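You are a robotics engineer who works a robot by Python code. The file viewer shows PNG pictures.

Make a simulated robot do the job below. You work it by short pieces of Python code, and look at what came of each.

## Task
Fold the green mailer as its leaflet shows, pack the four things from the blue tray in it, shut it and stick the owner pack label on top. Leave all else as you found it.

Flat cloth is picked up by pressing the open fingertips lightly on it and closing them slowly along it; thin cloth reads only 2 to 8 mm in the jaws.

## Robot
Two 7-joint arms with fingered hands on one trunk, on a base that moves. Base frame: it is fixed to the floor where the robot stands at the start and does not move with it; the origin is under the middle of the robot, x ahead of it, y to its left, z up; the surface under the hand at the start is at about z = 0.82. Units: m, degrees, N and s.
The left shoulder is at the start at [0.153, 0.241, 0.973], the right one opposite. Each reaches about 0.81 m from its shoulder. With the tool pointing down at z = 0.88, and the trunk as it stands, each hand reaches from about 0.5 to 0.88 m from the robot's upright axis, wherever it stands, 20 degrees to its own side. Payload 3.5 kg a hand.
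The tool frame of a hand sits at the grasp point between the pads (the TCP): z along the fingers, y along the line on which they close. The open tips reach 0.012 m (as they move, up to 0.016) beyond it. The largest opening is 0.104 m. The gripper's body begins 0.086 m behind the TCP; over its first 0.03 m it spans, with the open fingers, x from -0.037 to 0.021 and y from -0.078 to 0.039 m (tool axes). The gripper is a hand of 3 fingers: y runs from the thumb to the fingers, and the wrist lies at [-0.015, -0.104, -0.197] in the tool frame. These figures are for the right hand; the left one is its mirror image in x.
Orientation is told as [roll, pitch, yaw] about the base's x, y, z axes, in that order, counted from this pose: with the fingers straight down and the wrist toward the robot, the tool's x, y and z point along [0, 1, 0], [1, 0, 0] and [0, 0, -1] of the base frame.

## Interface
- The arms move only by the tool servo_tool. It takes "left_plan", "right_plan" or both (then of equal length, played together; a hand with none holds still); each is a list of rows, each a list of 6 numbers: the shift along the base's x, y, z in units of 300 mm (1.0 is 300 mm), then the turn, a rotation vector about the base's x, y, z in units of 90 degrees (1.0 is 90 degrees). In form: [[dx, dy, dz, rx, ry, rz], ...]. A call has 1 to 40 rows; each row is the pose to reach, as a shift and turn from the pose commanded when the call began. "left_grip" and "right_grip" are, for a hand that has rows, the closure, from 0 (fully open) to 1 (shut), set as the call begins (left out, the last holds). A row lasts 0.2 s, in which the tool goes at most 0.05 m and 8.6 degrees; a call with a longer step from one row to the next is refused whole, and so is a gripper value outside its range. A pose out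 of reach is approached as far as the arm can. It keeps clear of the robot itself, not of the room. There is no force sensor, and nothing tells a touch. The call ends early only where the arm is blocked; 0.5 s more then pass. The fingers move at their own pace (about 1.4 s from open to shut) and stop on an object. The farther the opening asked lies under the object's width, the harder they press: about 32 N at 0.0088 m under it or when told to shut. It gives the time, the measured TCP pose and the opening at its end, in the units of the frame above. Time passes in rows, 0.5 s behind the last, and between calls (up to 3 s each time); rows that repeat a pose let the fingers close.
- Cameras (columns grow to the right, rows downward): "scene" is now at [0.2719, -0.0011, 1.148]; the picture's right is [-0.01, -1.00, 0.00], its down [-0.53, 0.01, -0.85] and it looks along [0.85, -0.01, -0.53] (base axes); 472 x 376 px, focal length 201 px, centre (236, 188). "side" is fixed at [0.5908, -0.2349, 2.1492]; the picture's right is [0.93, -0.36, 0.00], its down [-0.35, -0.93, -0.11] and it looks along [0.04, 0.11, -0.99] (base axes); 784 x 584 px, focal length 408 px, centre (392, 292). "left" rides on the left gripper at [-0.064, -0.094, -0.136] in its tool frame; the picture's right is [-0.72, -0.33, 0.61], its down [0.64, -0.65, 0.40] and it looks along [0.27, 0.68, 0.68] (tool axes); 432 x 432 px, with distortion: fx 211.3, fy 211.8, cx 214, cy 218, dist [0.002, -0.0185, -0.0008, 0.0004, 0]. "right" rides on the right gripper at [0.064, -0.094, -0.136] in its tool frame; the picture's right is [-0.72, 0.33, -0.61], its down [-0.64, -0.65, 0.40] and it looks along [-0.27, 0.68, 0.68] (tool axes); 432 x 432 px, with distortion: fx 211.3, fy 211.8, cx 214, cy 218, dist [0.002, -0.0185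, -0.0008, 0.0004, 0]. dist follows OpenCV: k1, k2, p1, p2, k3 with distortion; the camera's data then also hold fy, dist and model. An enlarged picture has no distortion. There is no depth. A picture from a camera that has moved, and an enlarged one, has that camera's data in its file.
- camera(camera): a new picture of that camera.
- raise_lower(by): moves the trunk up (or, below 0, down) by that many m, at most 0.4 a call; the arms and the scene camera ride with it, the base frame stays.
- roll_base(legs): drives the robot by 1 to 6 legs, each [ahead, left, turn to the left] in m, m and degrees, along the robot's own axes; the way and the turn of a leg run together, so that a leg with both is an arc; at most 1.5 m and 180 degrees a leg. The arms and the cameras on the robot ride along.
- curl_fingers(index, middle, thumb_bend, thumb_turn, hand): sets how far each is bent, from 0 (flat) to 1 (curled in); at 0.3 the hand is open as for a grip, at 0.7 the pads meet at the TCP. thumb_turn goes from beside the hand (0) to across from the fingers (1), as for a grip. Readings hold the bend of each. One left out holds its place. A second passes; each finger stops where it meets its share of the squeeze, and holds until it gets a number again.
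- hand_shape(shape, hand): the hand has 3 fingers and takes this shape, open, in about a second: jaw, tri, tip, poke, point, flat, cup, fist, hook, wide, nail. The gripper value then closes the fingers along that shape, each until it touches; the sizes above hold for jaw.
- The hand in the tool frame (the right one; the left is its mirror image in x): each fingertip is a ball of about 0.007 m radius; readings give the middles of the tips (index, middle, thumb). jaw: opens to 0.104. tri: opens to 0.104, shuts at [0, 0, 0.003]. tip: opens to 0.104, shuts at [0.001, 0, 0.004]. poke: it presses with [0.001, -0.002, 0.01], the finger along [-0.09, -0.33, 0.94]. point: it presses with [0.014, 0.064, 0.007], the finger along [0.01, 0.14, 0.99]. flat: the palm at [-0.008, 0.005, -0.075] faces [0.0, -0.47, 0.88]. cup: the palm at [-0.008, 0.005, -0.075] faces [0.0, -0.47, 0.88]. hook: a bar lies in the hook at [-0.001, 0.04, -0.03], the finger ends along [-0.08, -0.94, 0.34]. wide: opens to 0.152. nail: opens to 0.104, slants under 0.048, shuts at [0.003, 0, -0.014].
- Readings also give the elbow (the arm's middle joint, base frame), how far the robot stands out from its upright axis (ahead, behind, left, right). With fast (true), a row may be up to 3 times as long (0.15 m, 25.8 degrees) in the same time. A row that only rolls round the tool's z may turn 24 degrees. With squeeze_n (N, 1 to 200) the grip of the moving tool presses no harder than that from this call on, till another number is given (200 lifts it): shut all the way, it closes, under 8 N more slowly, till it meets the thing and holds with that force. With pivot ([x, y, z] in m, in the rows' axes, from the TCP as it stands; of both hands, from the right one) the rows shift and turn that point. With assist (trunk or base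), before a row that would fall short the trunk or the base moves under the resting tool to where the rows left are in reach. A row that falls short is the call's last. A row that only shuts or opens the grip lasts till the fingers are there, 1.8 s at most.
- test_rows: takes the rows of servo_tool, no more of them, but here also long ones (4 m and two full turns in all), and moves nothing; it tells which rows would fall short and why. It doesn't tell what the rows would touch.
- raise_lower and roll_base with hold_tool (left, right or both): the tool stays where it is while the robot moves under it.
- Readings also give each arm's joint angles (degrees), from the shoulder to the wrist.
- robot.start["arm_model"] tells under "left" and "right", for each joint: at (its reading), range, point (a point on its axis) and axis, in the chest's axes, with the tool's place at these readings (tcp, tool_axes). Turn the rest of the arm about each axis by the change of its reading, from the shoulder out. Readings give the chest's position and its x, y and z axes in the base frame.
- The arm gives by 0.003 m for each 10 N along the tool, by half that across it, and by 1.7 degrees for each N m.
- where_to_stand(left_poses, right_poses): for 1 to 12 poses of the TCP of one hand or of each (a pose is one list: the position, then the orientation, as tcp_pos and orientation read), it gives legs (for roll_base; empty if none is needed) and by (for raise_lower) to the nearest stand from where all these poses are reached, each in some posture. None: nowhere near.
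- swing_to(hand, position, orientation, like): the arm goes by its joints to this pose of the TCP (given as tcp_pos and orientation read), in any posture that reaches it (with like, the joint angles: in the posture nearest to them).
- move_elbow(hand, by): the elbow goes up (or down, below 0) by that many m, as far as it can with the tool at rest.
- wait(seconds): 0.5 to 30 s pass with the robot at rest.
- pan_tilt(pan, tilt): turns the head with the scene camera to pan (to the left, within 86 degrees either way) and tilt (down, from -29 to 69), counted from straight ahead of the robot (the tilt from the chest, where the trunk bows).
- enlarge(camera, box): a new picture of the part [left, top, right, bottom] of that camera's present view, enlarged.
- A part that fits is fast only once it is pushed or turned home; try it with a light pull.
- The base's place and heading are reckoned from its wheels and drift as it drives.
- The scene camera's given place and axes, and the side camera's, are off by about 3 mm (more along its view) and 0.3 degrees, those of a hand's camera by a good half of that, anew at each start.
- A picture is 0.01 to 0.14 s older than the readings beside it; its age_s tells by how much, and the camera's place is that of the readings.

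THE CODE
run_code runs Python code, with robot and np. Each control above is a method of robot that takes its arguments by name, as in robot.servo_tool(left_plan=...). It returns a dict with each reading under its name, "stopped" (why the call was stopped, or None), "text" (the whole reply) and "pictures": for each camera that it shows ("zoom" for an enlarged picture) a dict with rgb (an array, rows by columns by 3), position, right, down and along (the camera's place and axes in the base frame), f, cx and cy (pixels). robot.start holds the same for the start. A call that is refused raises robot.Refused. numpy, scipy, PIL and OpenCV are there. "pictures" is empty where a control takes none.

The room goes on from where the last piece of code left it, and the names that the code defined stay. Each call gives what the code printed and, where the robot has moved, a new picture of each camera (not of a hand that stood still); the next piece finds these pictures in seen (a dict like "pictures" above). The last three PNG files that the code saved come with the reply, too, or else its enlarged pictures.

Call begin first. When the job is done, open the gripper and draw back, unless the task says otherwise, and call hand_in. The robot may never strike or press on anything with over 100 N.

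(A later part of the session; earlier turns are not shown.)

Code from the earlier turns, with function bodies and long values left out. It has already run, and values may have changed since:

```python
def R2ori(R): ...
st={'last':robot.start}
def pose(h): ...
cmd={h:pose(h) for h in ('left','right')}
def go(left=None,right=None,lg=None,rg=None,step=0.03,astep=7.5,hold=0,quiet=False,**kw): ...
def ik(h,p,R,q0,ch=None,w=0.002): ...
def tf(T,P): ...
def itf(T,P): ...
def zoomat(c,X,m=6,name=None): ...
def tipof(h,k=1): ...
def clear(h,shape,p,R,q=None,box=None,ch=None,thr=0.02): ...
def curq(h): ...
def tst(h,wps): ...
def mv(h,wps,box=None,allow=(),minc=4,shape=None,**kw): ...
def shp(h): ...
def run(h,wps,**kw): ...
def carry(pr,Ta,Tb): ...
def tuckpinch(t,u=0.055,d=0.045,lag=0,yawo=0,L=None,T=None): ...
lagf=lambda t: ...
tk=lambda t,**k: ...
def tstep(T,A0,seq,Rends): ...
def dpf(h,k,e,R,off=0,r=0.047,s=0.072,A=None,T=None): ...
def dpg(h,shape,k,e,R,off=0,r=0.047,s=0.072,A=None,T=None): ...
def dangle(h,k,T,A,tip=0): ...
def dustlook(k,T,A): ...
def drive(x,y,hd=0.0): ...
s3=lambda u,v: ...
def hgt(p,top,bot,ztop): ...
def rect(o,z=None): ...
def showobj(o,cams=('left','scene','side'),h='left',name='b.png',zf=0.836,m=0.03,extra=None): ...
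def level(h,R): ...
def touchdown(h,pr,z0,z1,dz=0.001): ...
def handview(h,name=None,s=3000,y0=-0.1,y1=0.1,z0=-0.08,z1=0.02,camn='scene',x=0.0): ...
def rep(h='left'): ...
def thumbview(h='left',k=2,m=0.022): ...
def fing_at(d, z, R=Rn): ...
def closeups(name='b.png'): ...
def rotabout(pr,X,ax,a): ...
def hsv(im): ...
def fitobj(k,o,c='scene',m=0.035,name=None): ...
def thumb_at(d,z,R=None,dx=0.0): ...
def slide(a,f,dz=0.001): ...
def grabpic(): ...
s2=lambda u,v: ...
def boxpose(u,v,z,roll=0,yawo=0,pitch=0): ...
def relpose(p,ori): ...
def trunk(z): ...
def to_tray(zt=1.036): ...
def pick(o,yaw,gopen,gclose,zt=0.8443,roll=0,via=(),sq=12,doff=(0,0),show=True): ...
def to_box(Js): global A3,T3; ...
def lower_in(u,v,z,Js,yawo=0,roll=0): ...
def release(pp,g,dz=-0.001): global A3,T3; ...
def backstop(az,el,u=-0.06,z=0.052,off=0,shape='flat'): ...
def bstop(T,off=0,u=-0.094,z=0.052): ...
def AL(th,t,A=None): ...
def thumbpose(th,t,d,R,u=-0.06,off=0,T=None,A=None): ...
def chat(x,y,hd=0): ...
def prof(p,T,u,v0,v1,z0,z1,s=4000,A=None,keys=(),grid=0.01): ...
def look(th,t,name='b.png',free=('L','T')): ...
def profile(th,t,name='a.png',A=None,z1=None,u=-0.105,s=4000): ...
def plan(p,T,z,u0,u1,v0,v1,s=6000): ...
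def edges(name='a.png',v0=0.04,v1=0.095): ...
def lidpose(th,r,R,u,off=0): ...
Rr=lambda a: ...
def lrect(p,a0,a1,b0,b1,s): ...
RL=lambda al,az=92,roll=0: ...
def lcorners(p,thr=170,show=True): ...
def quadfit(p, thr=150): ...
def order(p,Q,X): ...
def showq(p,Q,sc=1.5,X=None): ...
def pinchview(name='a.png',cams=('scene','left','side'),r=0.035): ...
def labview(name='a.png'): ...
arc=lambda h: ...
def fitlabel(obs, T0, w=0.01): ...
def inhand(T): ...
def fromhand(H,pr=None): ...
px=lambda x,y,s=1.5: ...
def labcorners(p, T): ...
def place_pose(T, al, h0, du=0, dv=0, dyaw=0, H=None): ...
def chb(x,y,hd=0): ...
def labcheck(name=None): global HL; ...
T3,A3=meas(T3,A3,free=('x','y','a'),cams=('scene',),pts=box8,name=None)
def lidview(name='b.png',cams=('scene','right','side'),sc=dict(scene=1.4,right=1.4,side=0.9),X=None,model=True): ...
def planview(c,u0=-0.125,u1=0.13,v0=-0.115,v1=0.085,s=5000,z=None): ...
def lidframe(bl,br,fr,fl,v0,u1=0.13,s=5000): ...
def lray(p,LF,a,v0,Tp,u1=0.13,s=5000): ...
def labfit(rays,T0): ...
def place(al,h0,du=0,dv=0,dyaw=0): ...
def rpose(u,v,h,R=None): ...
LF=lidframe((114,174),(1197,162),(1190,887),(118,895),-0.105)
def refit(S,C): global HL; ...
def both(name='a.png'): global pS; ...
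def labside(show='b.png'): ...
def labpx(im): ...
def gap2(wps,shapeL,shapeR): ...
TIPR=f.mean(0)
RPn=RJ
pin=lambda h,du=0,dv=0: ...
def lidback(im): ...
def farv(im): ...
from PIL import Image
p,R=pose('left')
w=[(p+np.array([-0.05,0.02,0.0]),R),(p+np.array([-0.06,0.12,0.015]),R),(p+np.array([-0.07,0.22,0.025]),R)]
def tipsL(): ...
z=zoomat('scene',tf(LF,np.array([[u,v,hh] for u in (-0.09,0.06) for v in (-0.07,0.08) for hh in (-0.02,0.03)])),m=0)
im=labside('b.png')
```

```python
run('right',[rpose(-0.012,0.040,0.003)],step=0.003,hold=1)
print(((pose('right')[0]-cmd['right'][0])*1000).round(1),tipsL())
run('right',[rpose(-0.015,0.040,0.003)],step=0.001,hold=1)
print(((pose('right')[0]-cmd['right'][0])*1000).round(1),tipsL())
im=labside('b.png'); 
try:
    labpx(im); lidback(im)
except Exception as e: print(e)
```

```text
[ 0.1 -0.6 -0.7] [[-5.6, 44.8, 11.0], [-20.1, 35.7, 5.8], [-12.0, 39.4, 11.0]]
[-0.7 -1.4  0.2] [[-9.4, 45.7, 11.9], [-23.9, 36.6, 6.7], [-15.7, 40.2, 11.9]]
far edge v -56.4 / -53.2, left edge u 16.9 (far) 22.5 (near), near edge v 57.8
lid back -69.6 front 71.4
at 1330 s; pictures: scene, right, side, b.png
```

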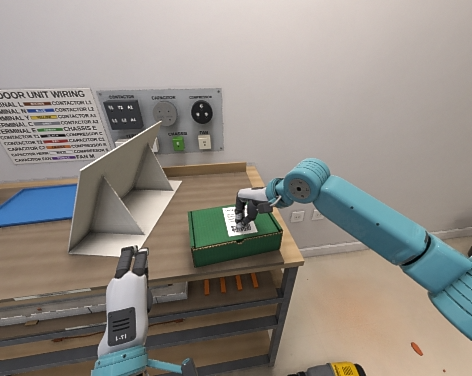

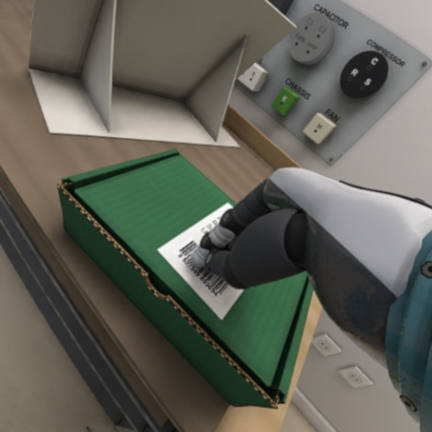

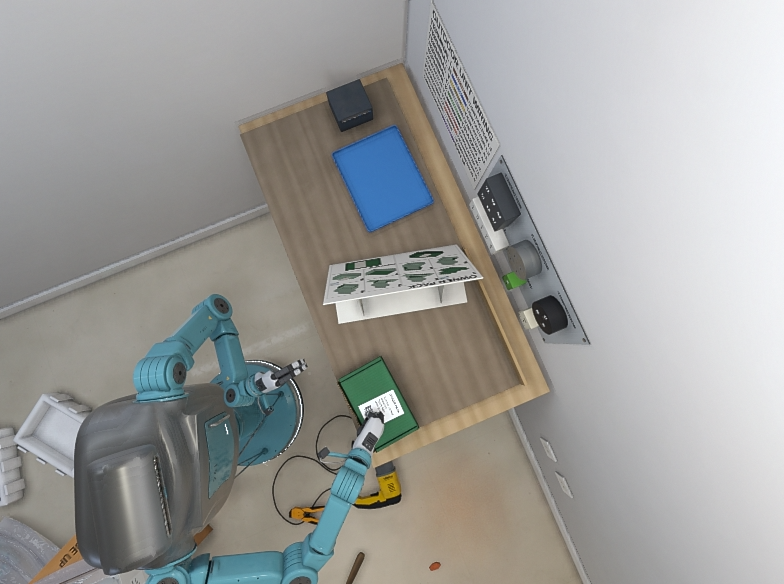

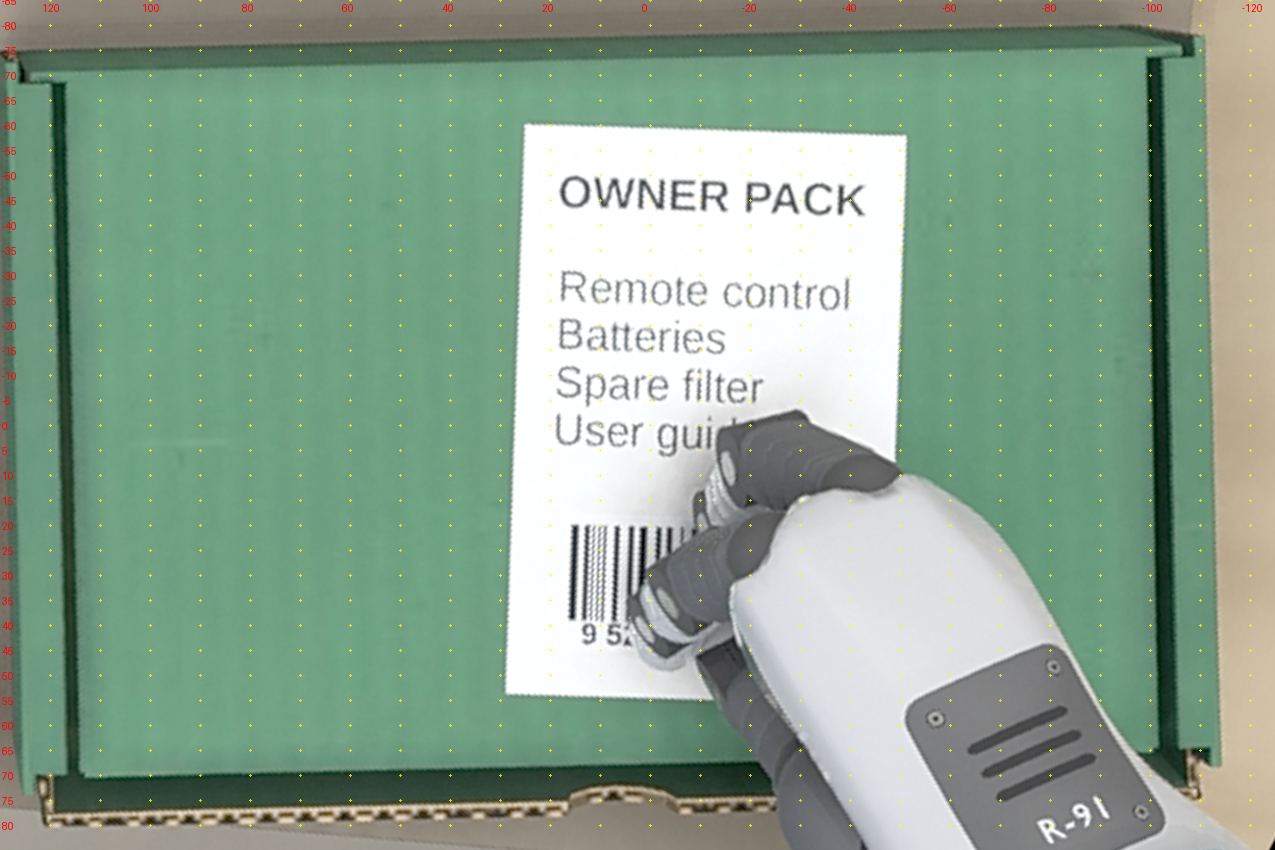

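```python
def zs(name=None,c='scene'):
    z=zoomat(c,tf(LF,np.array([[u,v,hh] for u in (-0.07,0.035) for v in (0.01,0.08) for hh in (-0.01,0.02)])),m=0)
    return z['rgb']
a0=zs()
run('right',[rpose(-0.015,0.040,0.001)],step=0.002,hold=1)
print(((pose('right')[0]-cmd['right'][0])*1000).round(1),tipsL(),st['last']['right_bend'])
a1=zs()
run('right',[rpose(-0.018,0.040,0.001)],step=0.001,hold=1)
print(((pose('right')[0]-cmd['right'][0])*1000).round(1),tipsL(),st['last']['right_bend'])
a2=zs()
Image.fromarray(np.hstack([a0,a1,a2])).save('a.png')
im=labside('b.png'); labpx(im); lidback(im)
```

```text
[-1.3  0.1  1.6] [[-7.8, 46.1, 11.3], [-22.3, 37.0, 6.1], [-14.1, 40.7, 11.3]] [0.72, 0.71, 0.73, 1.0]
[ 1.1 -0.   1.1] [[-11.2, 43.8, 10.8], [-25.7, 34.7, 5.6], [-17.5, 38.4, 10.8]] [0.72, 0.71, 0.73, 1.0]
far edge v -56.3 / -53.2, left edge u 16.9 (far) 22.6 (near), near edge v 57.8
lid back -69.6 front 71.4
at 1332 s; pictures: scene, side, a.png, b.png
```

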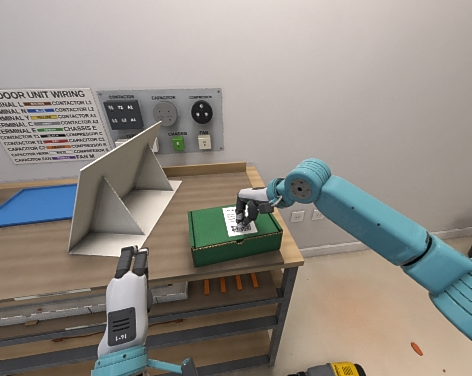

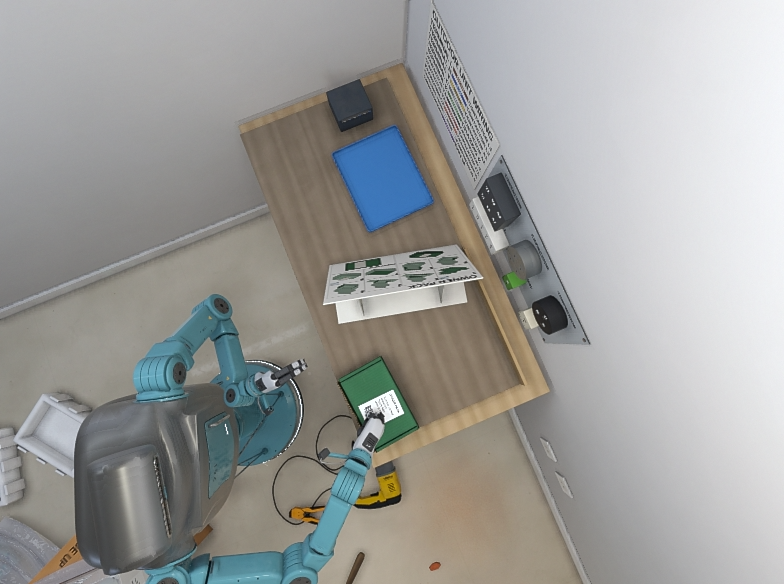

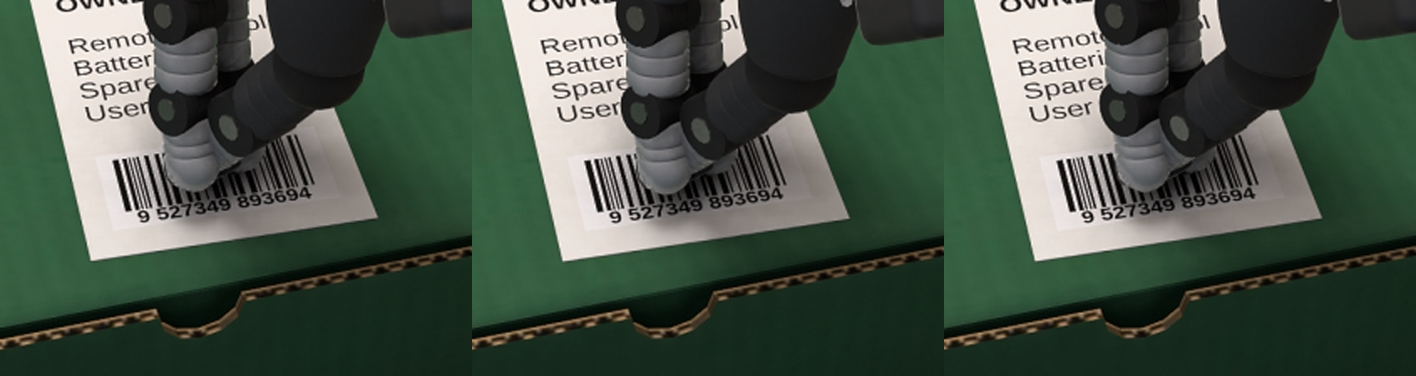

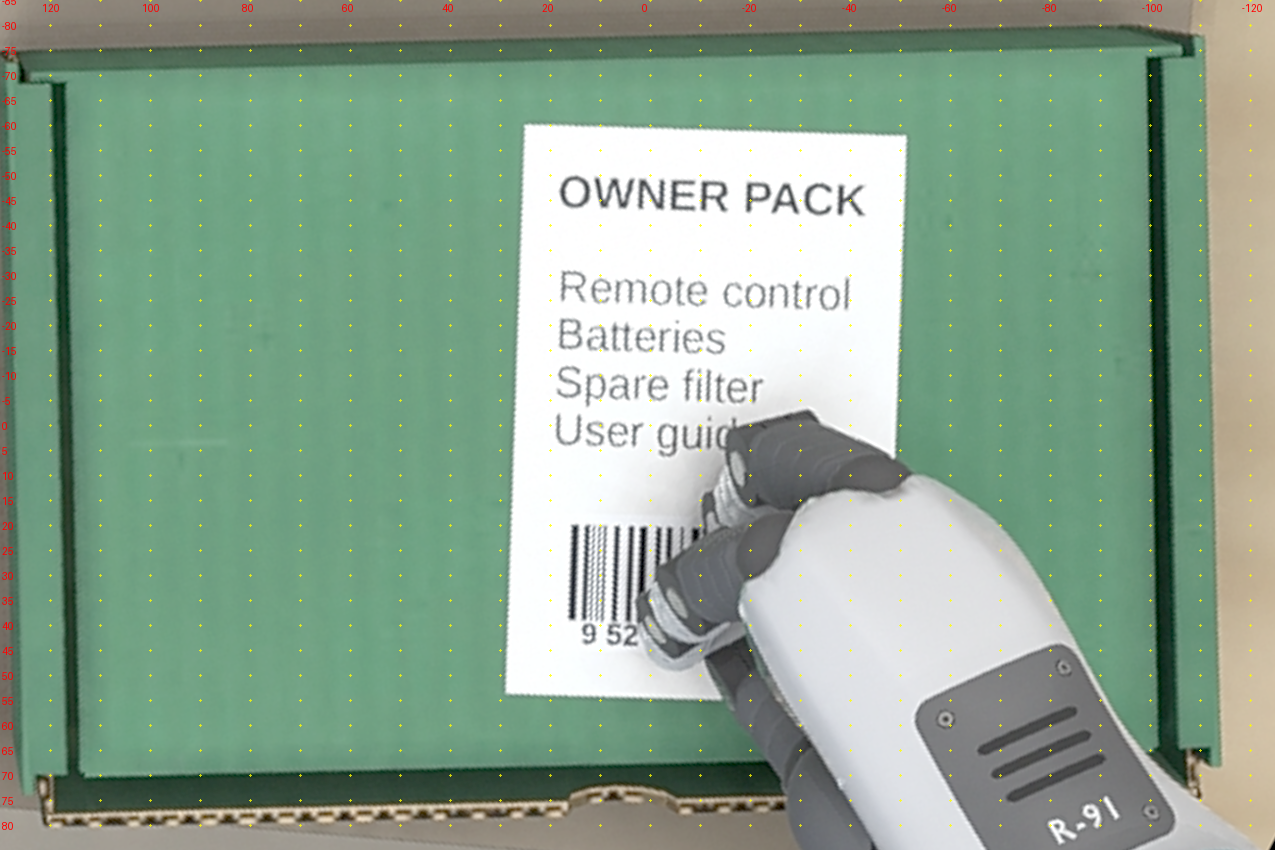

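```python
ims=[zs()]
for h in (-0.001,-0.003):
    run('right',[rpose(-0.018,0.040,h)],step=0.002,hold=2)
    print(h,((pose('right')[0]-cmd['right'][0])*1000).round(1),tipsL(),st['last']['right_bend'],R2ori(pose('right')[1]))
    ims.append(zs())
Image.fromarray(np.hstack(ims)).save('a.png')
im=labside('b.png'); labpx(im); lidback(im)
```

```text
right err [ 0.0014 -0.      0.0027] 0.6
-0.001 [ 1.4 -0.   2.7] [[-11.2, 43.5, 10.4], [-25.7, 34.4, 5.2], [-17.6, 38.1, 10.4]] [0.72, 0.71, 0.73, 1.0] [14.3 -6.5 23.8]
right err [-0.0003 -0.0002  0.0051] 0.5
-0.003 [-0.3 -0.2  5.1] [[-11.2, 45.2, 10.8], [-25.7, 36.1, 5.6], [-17.6, 39.8, 10.8]] [0.72, 0.72, 0.73, 1.0] [14.2 -6.4 23.8]
far edge v -56.3 / -53.0, left edge u 16.9 (far) 22.6 (near), near edge v 57.8
lid back -69.6 front 71.4
at 1333 s; pictures: scene, side, a.png, b.png
```

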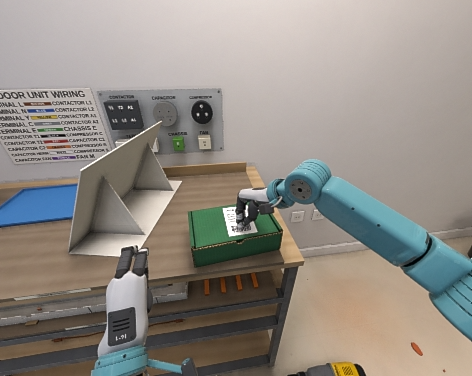

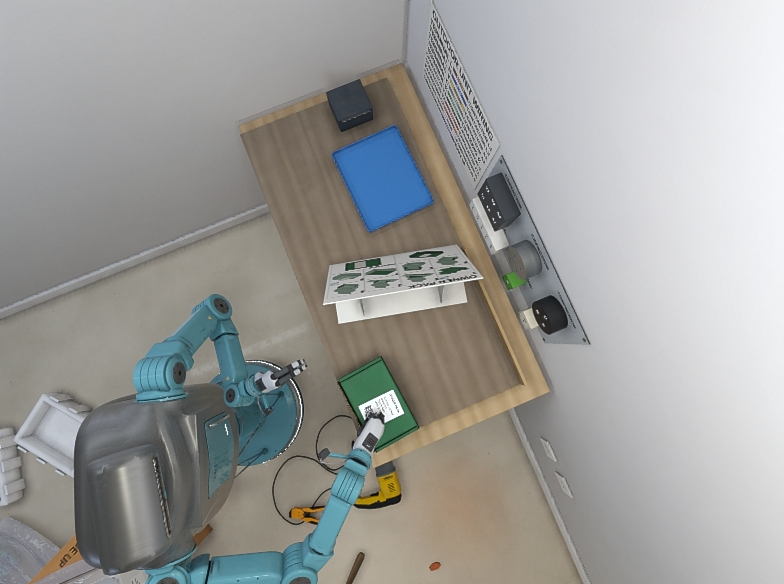

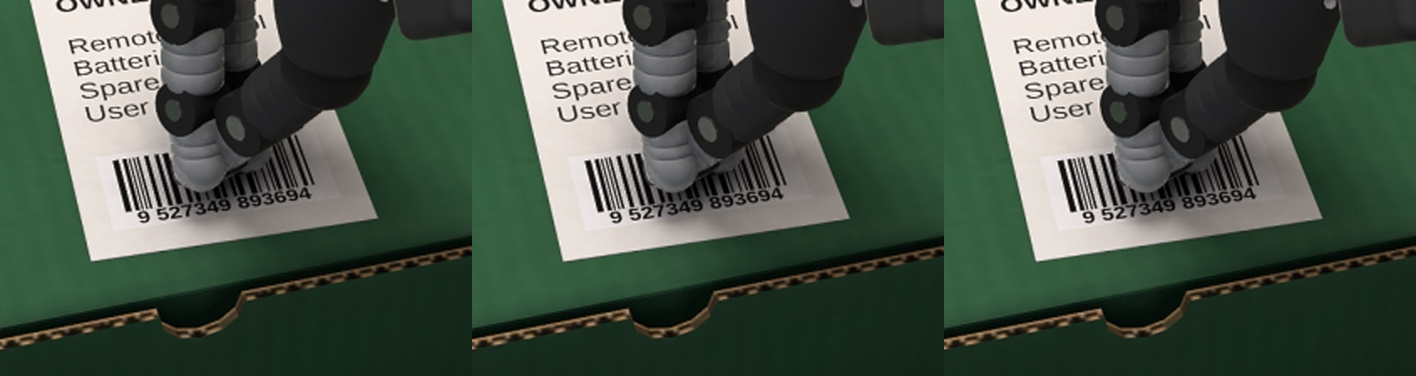

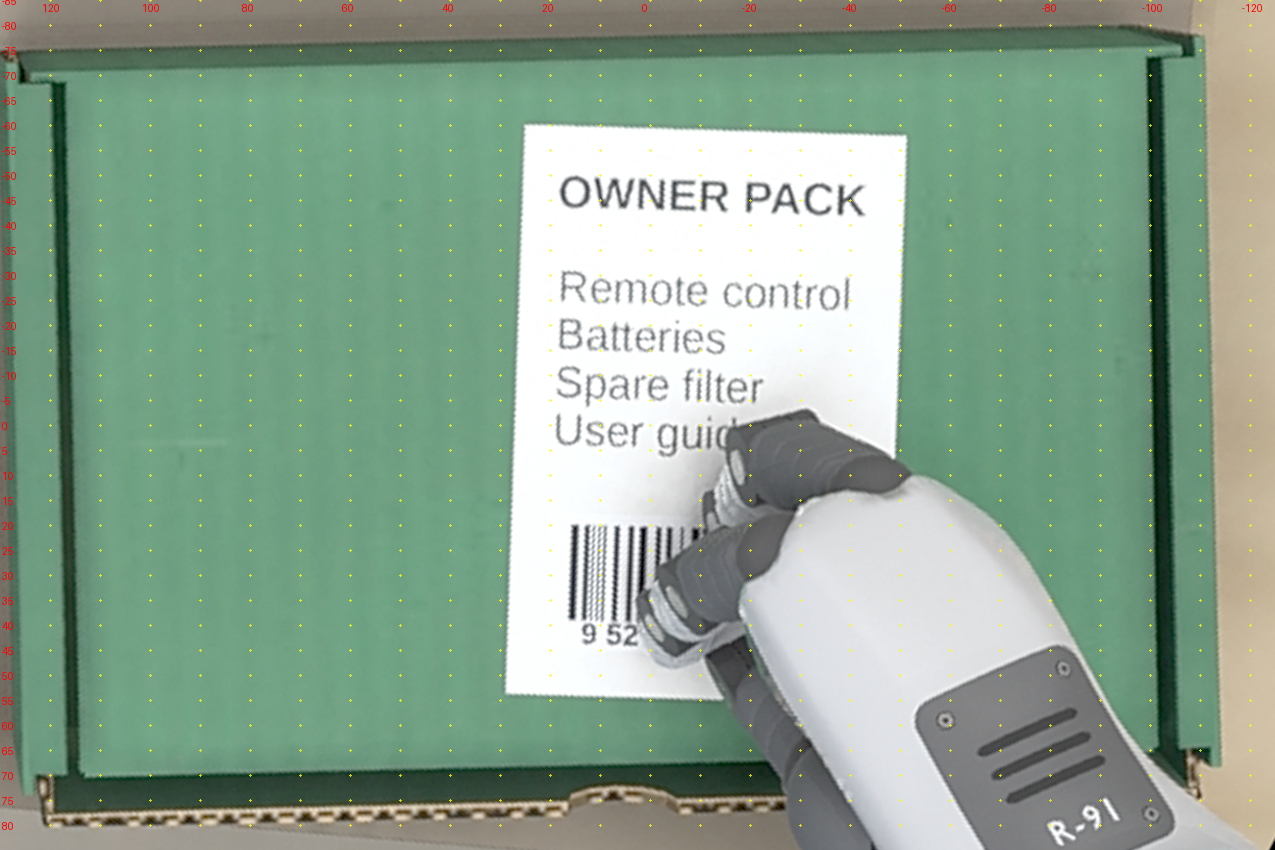

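```python
run('right',[rpose(-0.018,0.040,0.012)],step=0.004)
def labpt(a,b):
    th=np.radians(3.3); return (-0.0184+a*np.cos(th)+b*np.sin(th), 0.0007-a*np.sin(th)+b*np.cos(th))
def press(a,b):
    u,v=labpt(a,b); u+=0.0077; v+=0.0043
    hc=0.003-0.0005*v/0.045
    run('right',[rpose(u,v,0.012)],step=0.015,hold=1)
    run('right',[rpose(u,v,hc-0.0035)],step=0.003,hold=4)
    e=(pose('right')[0]-cmd['right'][0])*1000; t=tipsL()[1]
    run('right',[rpose(u,v,0.012)],step=0.004)
    print((a,b),'dz %.1f'%e[2],'tip',t,st['last'].get('stopped'))
for a,b in [(0,0),(0,0.024),(0,0.047),(0.028,0.047),(0.028,0.024),(0.028,0.0),(-0.028,0.0),(-0.028,0.024),(-0.028,0.047)]:
    press(a,b)
im=labside('b.png'); labpx(im); lidback(im)
```

```text
right err [ 0.     -0.001   0.0034] 0.5
(0, 0) dz 3.4 tip [-19.2, 0.8, 6.4] None
right err [ 0.0015 -0.0004  0.0036] 0.4
(0, 0.024) dz 3.6 tip [-17.4, 23.3, 6.3] None
right err [0.0005 0.0003 0.0026] 0.6
(0, 0.047) dz 2.6 tip [-15.3, 47.1, 5.1] None
right err [0.0003 0.0003 0.0029] 0.4
(0.028, 0.047) dz 2.9 tip [12.6, 45.7, 5.5] None
right err [ 0.0012 -0.0005  0.003 ] 0.4
(0.028, 0.024) dz 3.0 tip [10.5, 21.9, 5.8] None
right err [-0.0006 -0.0014  0.0031] 0.5
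(0.028, 0.0) dz 3.1 tip [8.3, -0.1, 6.2] None
right err [ 0.0004 -0.0001  0.0043] 0.6
(-0.028, 0.0) dz 4.3 tip [-46.3, 1.9, 7.4] None
right err [-0.0002  0.0001  0.0032] 0.6
(-0.028, 0.024) dz 3.2 tip [-44.7, 26.4, 6.0] None
right err [ 0.0006 -0.0001  0.0028] 0.3
(-0.028, 0.047) dz 2.8 tip [-43.7, 48.7, 5.3] None
far edge v -56.4 / -53.0, left edge u 16.9 (far) 22.6 (near), near edge v 57.8
lid back -69.6 front 71.4
at 1370 s; pictures: scene, right, side, b.png
```

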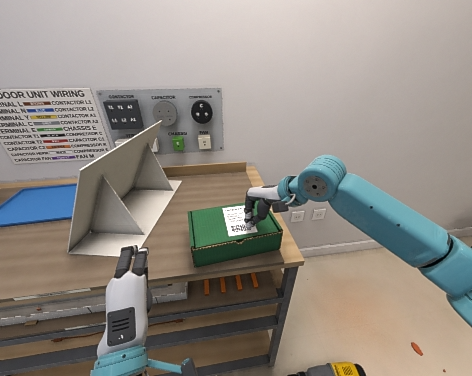

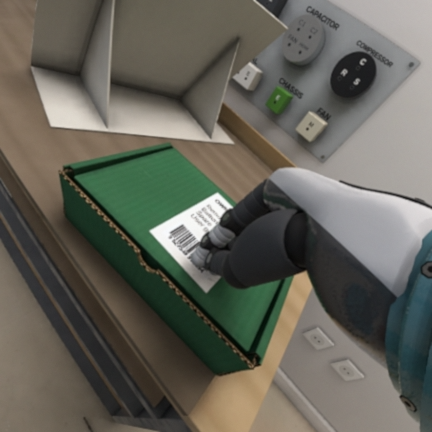

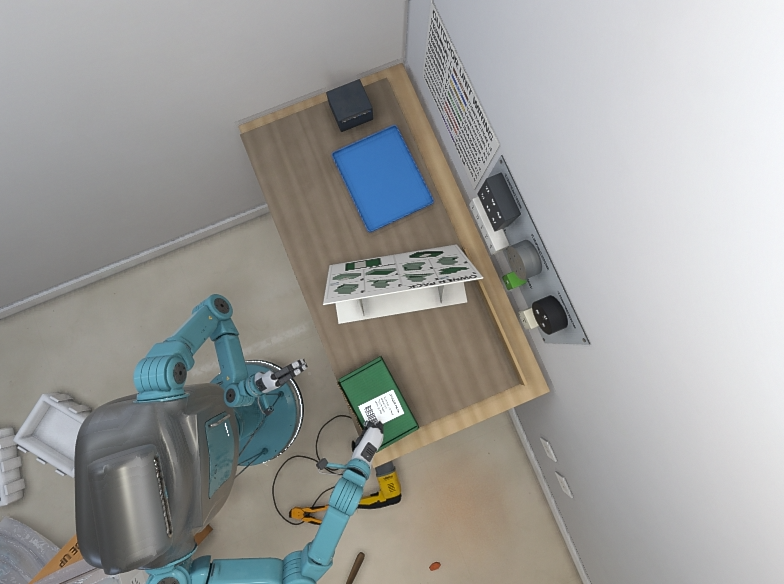

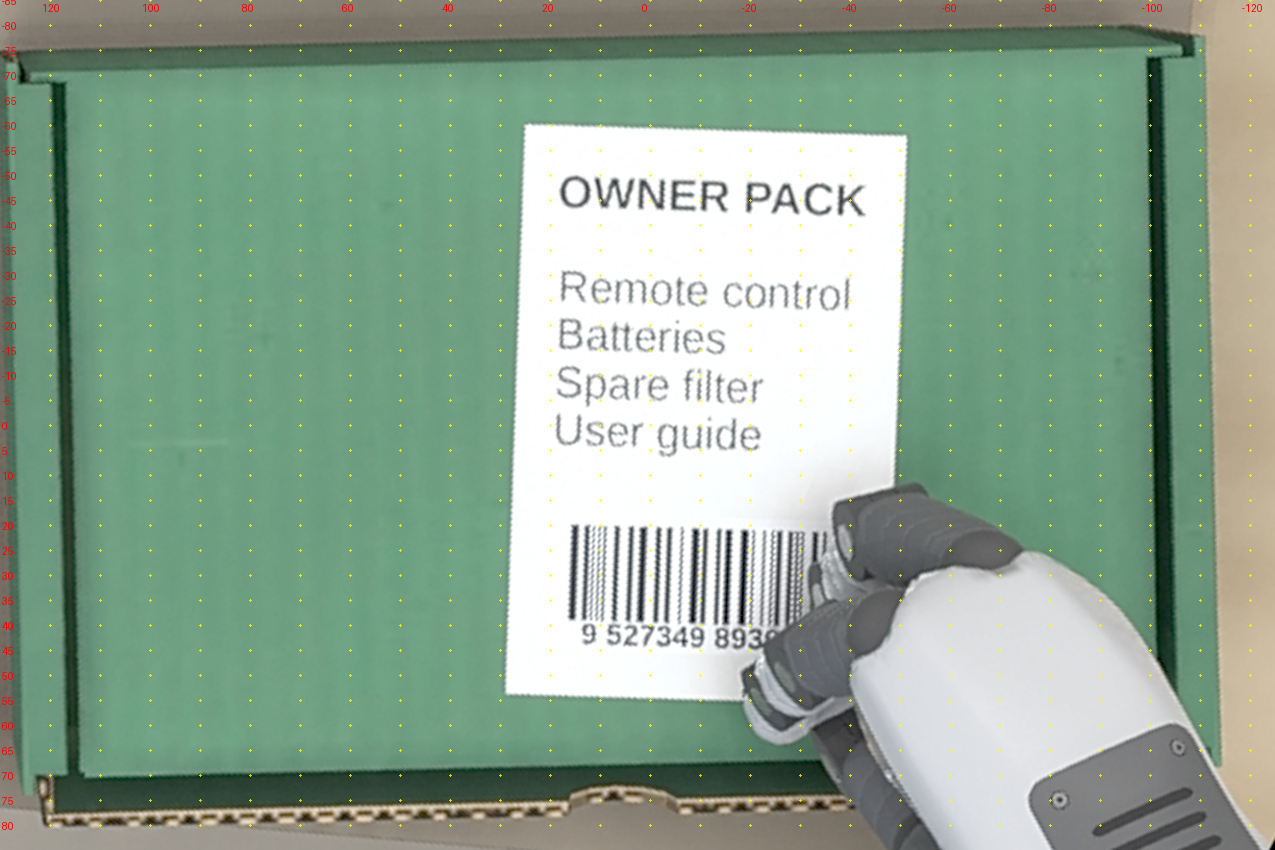

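```python
for a,b in [(-0.028,-0.024),(-0.028,-0.046),(0,-0.046),(0.028,-0.046),(0.028,-0.024),(0,-0.024)]:
    press(a,b)
run('right',[rpose(-0.012,0.0,0.03)],step=0.01)
im=labside('b.png'); labpx(im); lidback(im)
```

```text
right err [-0.0002  0.0002  0.0032] 0.6
(-0.028, -0.024) dz 3.2 tip [-47.4, -21.5, 6.5] None
right err [-0.0006 -0.0007  0.0043] 0.6
(-0.028, -0.046) dz 4.3 tip [-49.5, -42.9, 7.9] None
right err [-0.0001  0.0005  0.0044] 0.6
(0, -0.046) dz 4.4 tip [-20.4, -45.2, 8.0] None
right err [ 0.0015 -0.001   0.0042] 0.6
(0.028, -0.046) dz 4.2 tip [5.9, -48.2, 7.8] None
right err [ 0.0012 -0.      0.0044] 0.5
(0.028, -0.024) dz 4.4 tip [8.1, -26.1, 7.8] None
right err [ 0.0009 -0.0011  0.003 ] 0.4
(0, -0.024) dz 3.0 tip [-20.8, -24.0, 6.3] None
far edge v -56.3 / -53.0, left edge u 16.9 (far) 22.6 (near), near edge v 57.8
lid back -69.6 front 71.4
at 1395 s; pictures: scene, right, side, b.png
```

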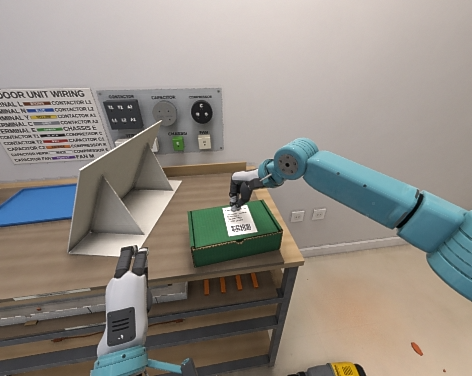

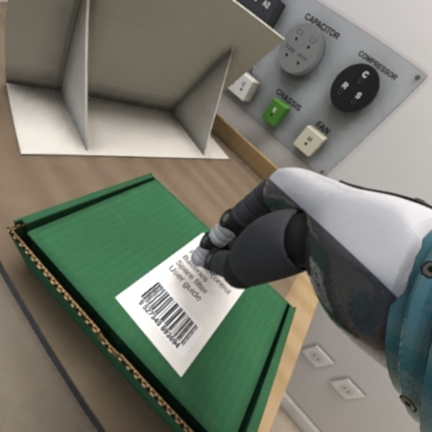

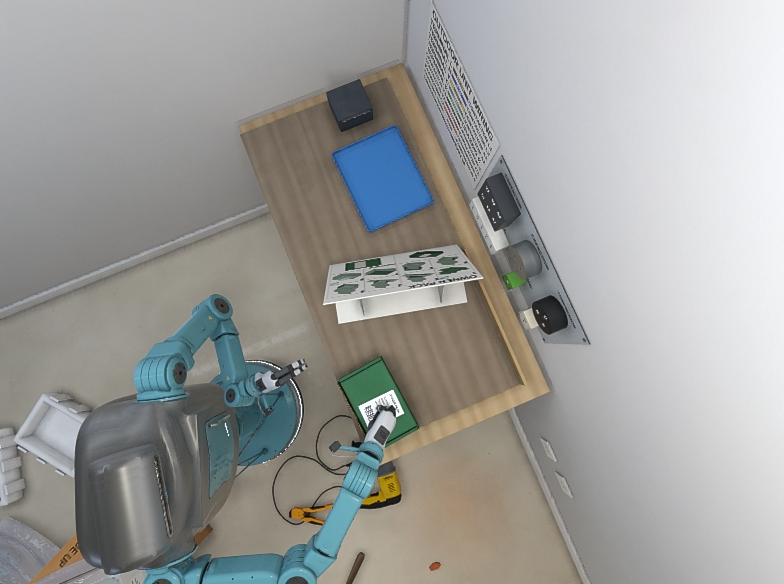

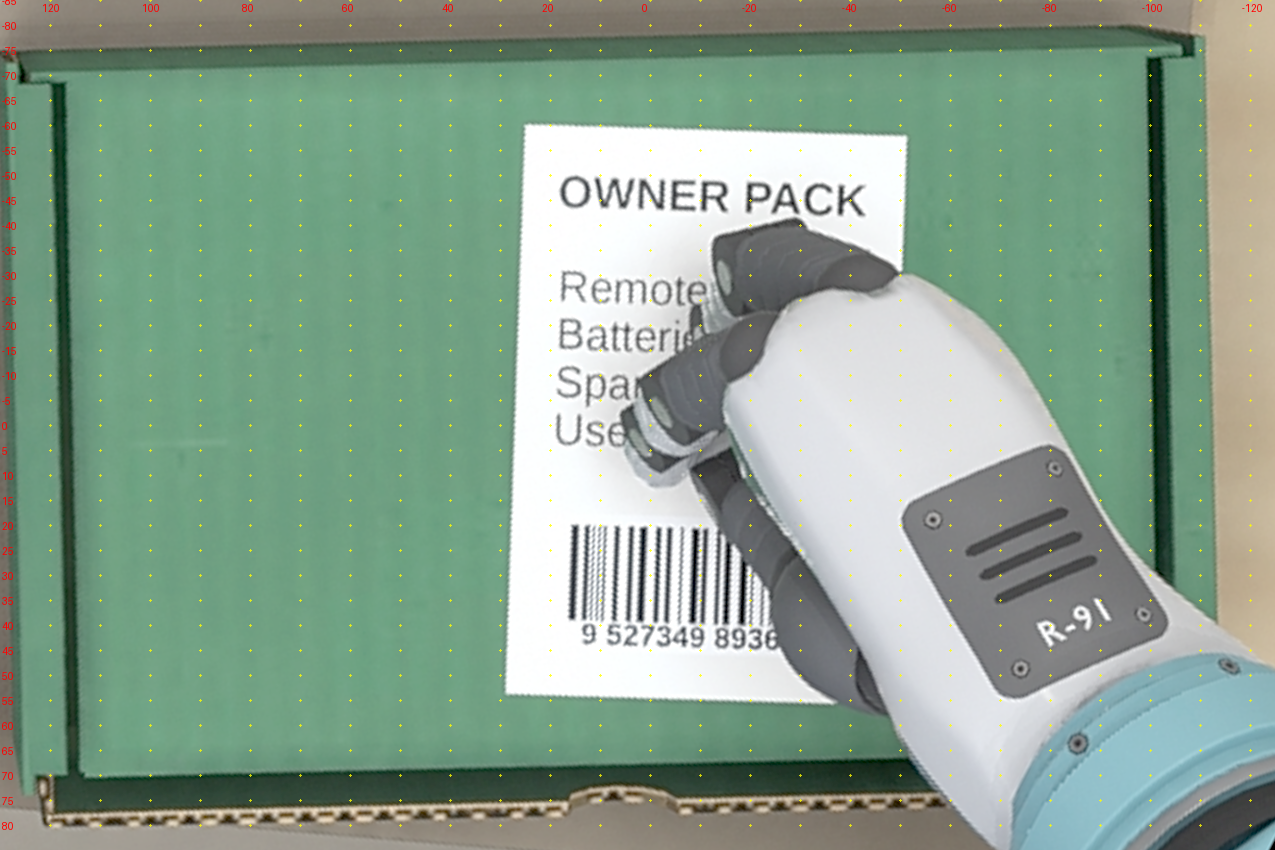

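```python
run('right',[rpose(-0.012,0.022,0.012)],step=0.01,hold=1)
run('right',[rpose(-0.012,0.022,0.0010)],step=0.003,hold=2)
print(((pose('right')[0]-cmd['right'][0])*1000).round(1),tipsL())
run('right',[rpose(-0.012,0.010,0.0012)],step=0.0015,hold=1)
print(((pose('right')[0]-cmd['right'][0])*1000).round(1),tipsL())
run('right',[rpose(-0.012,0.010,0.012),rpose(-0.012,0.010,0.04)],step=0.005)
im=labside('b.png'); labpx(im); lidback(im)
```

```text
[ 0.3 -0.1  1.2] [[-5.2, 26.6, 10.9], [-19.7, 17.4, 5.8], [-11.5, 21.1, 10.9]]
[-1.1 -1.   1.2] [[-5.9, 16.1, 11.1], [-20.6, 7.3, 6.0], [-12.2, 10.6, 11.1]]
far edge v -56.4 / -53.0, left edge u 16.9 (far) 22.6 (near), near edge v 57.8
lid back -69.6 front 71.3
at 1402 s; pictures: scene, right, side, b.png
```

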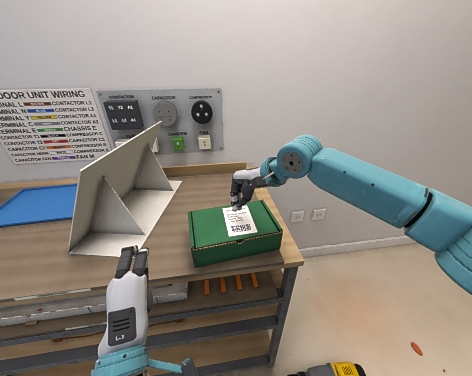

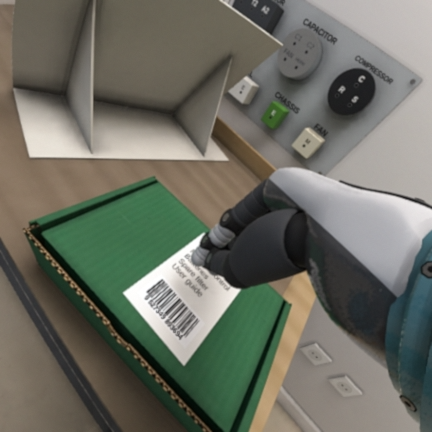

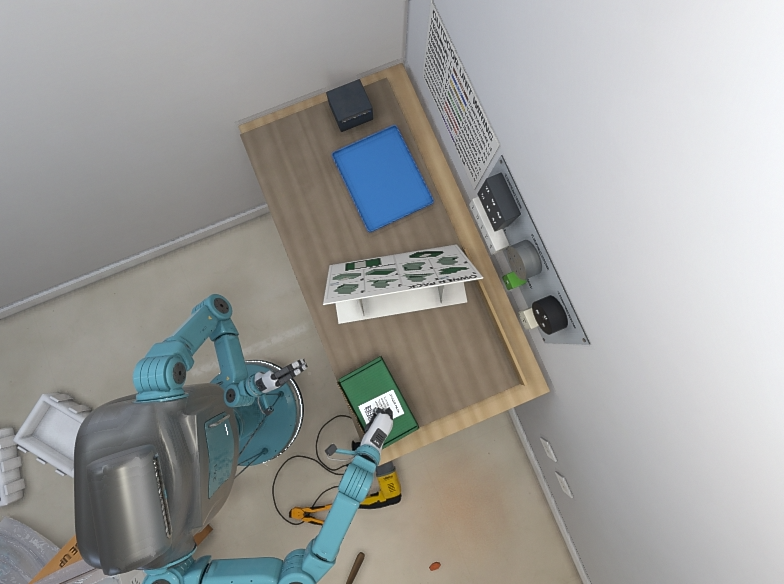

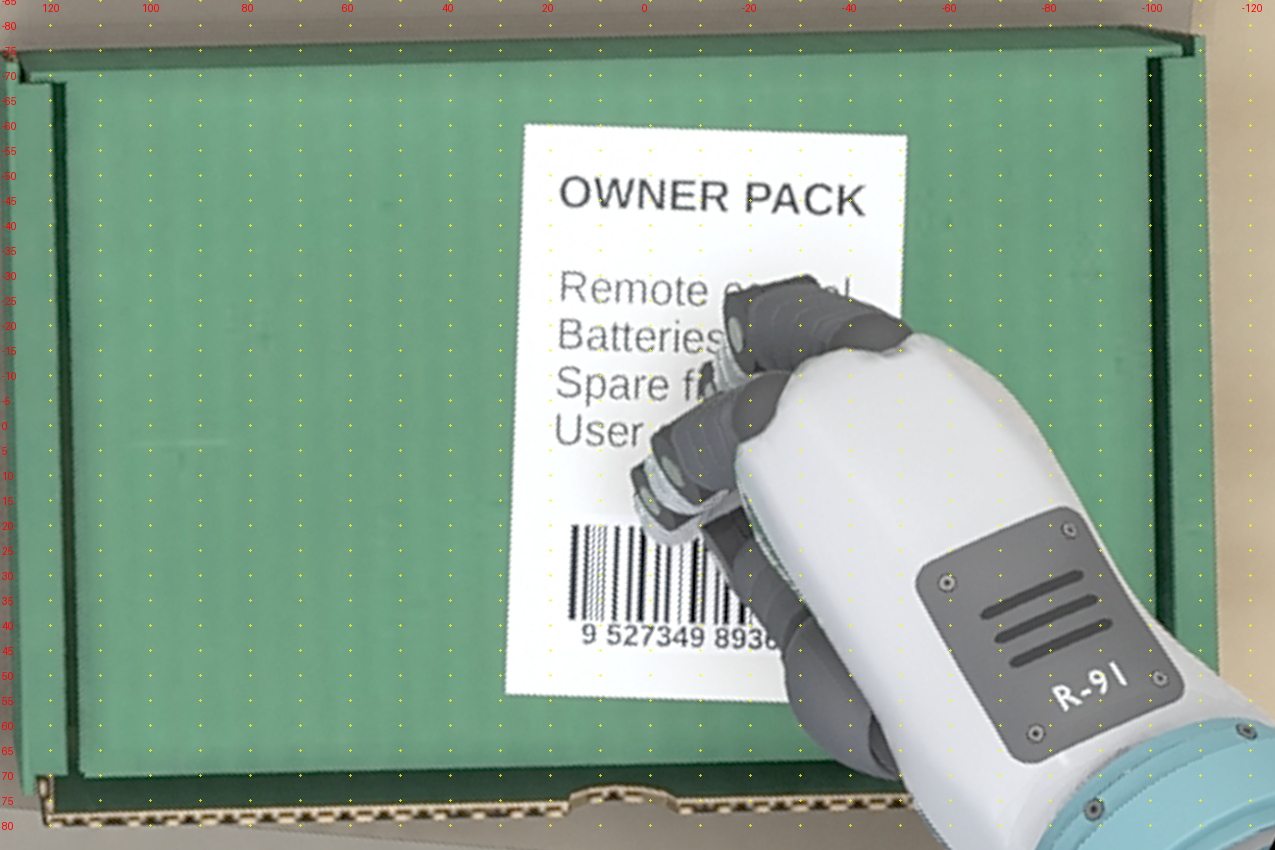

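```python
p,R=pose('right')
w=[(p+np.array([0,0,0.06]),R),(p+np.array([-0.10,-0.12,0.08]),R)]
mv('right',w,box=(T3,A3),step=0.02)
print(pose('right')[0],curq('right'))
p,R=cmd['right']; mv('right',[(p+np.array([-0.05,-0.08,0.0]),R)],box=(T3,A3),step=0.02)
go(left=[cmd['left']],right=[cmd['right']],lg=0,rg=0,hold=8,quiet=True)
rep('left');rep('right')
im=labside('b.png'); labpx(im); lidback(im)
z=zoomat('scene',tf(T3,np.array([[u,v,hh] for u in (-0.14,0.14) for v in (-0.09,0.10) for hh in (-0.02,0.085)])),m=0)
Image.fromarray(z['rgb']).resize((z['rgb'].shape[1]*2,z['rgb'].shape[0]*2),Image.LANCZOS).save('a.png')
s0=robot.start['pictures']['side']['rgb']; s1=robot.camera(camera='side')['pictures']['side']['rgb']
Image.fromarray(np.hstack([s0[40:500,200:620],s1[40:500,200:620]])).resize((1680,920),Image.LANCZOS).save('c.png')
```

```text
right clear {} arms 197 reach True
[ 0.3749 -0.541   1.0359] [101.1  39.9 -67.7  99.7  88.8 -66.3  24.7]
right clear {} arms 290 reach True
w 0.0959 err [ 0.0018  0.0007 -0.0003] tips [[0.3432, -0.2275, 1.0264], [0.3426, -0.2096, 1.027], [0.3152, -0.2223, 0.9122]] [0.3, 0.3, 0.35, 0.97]
w 0.0988 err [ 0.0003 -0.0008 -0.0001] tips [[0.3746, -0.593, 1.0415], [0.3832, -0.6067, 1.0362], [0.2712, -0.6447, 1.0282]] [0.3, 0.3, 0.33, 0.97]
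far edge v -56.2 / -53.0, left edge u 16.9 (far) 22.4 (near), near edge v 57.8
lid back -69.6 front 71.4
at 1418 s; pictures: scene, right, left, side, b.png, a.png, c.png
```

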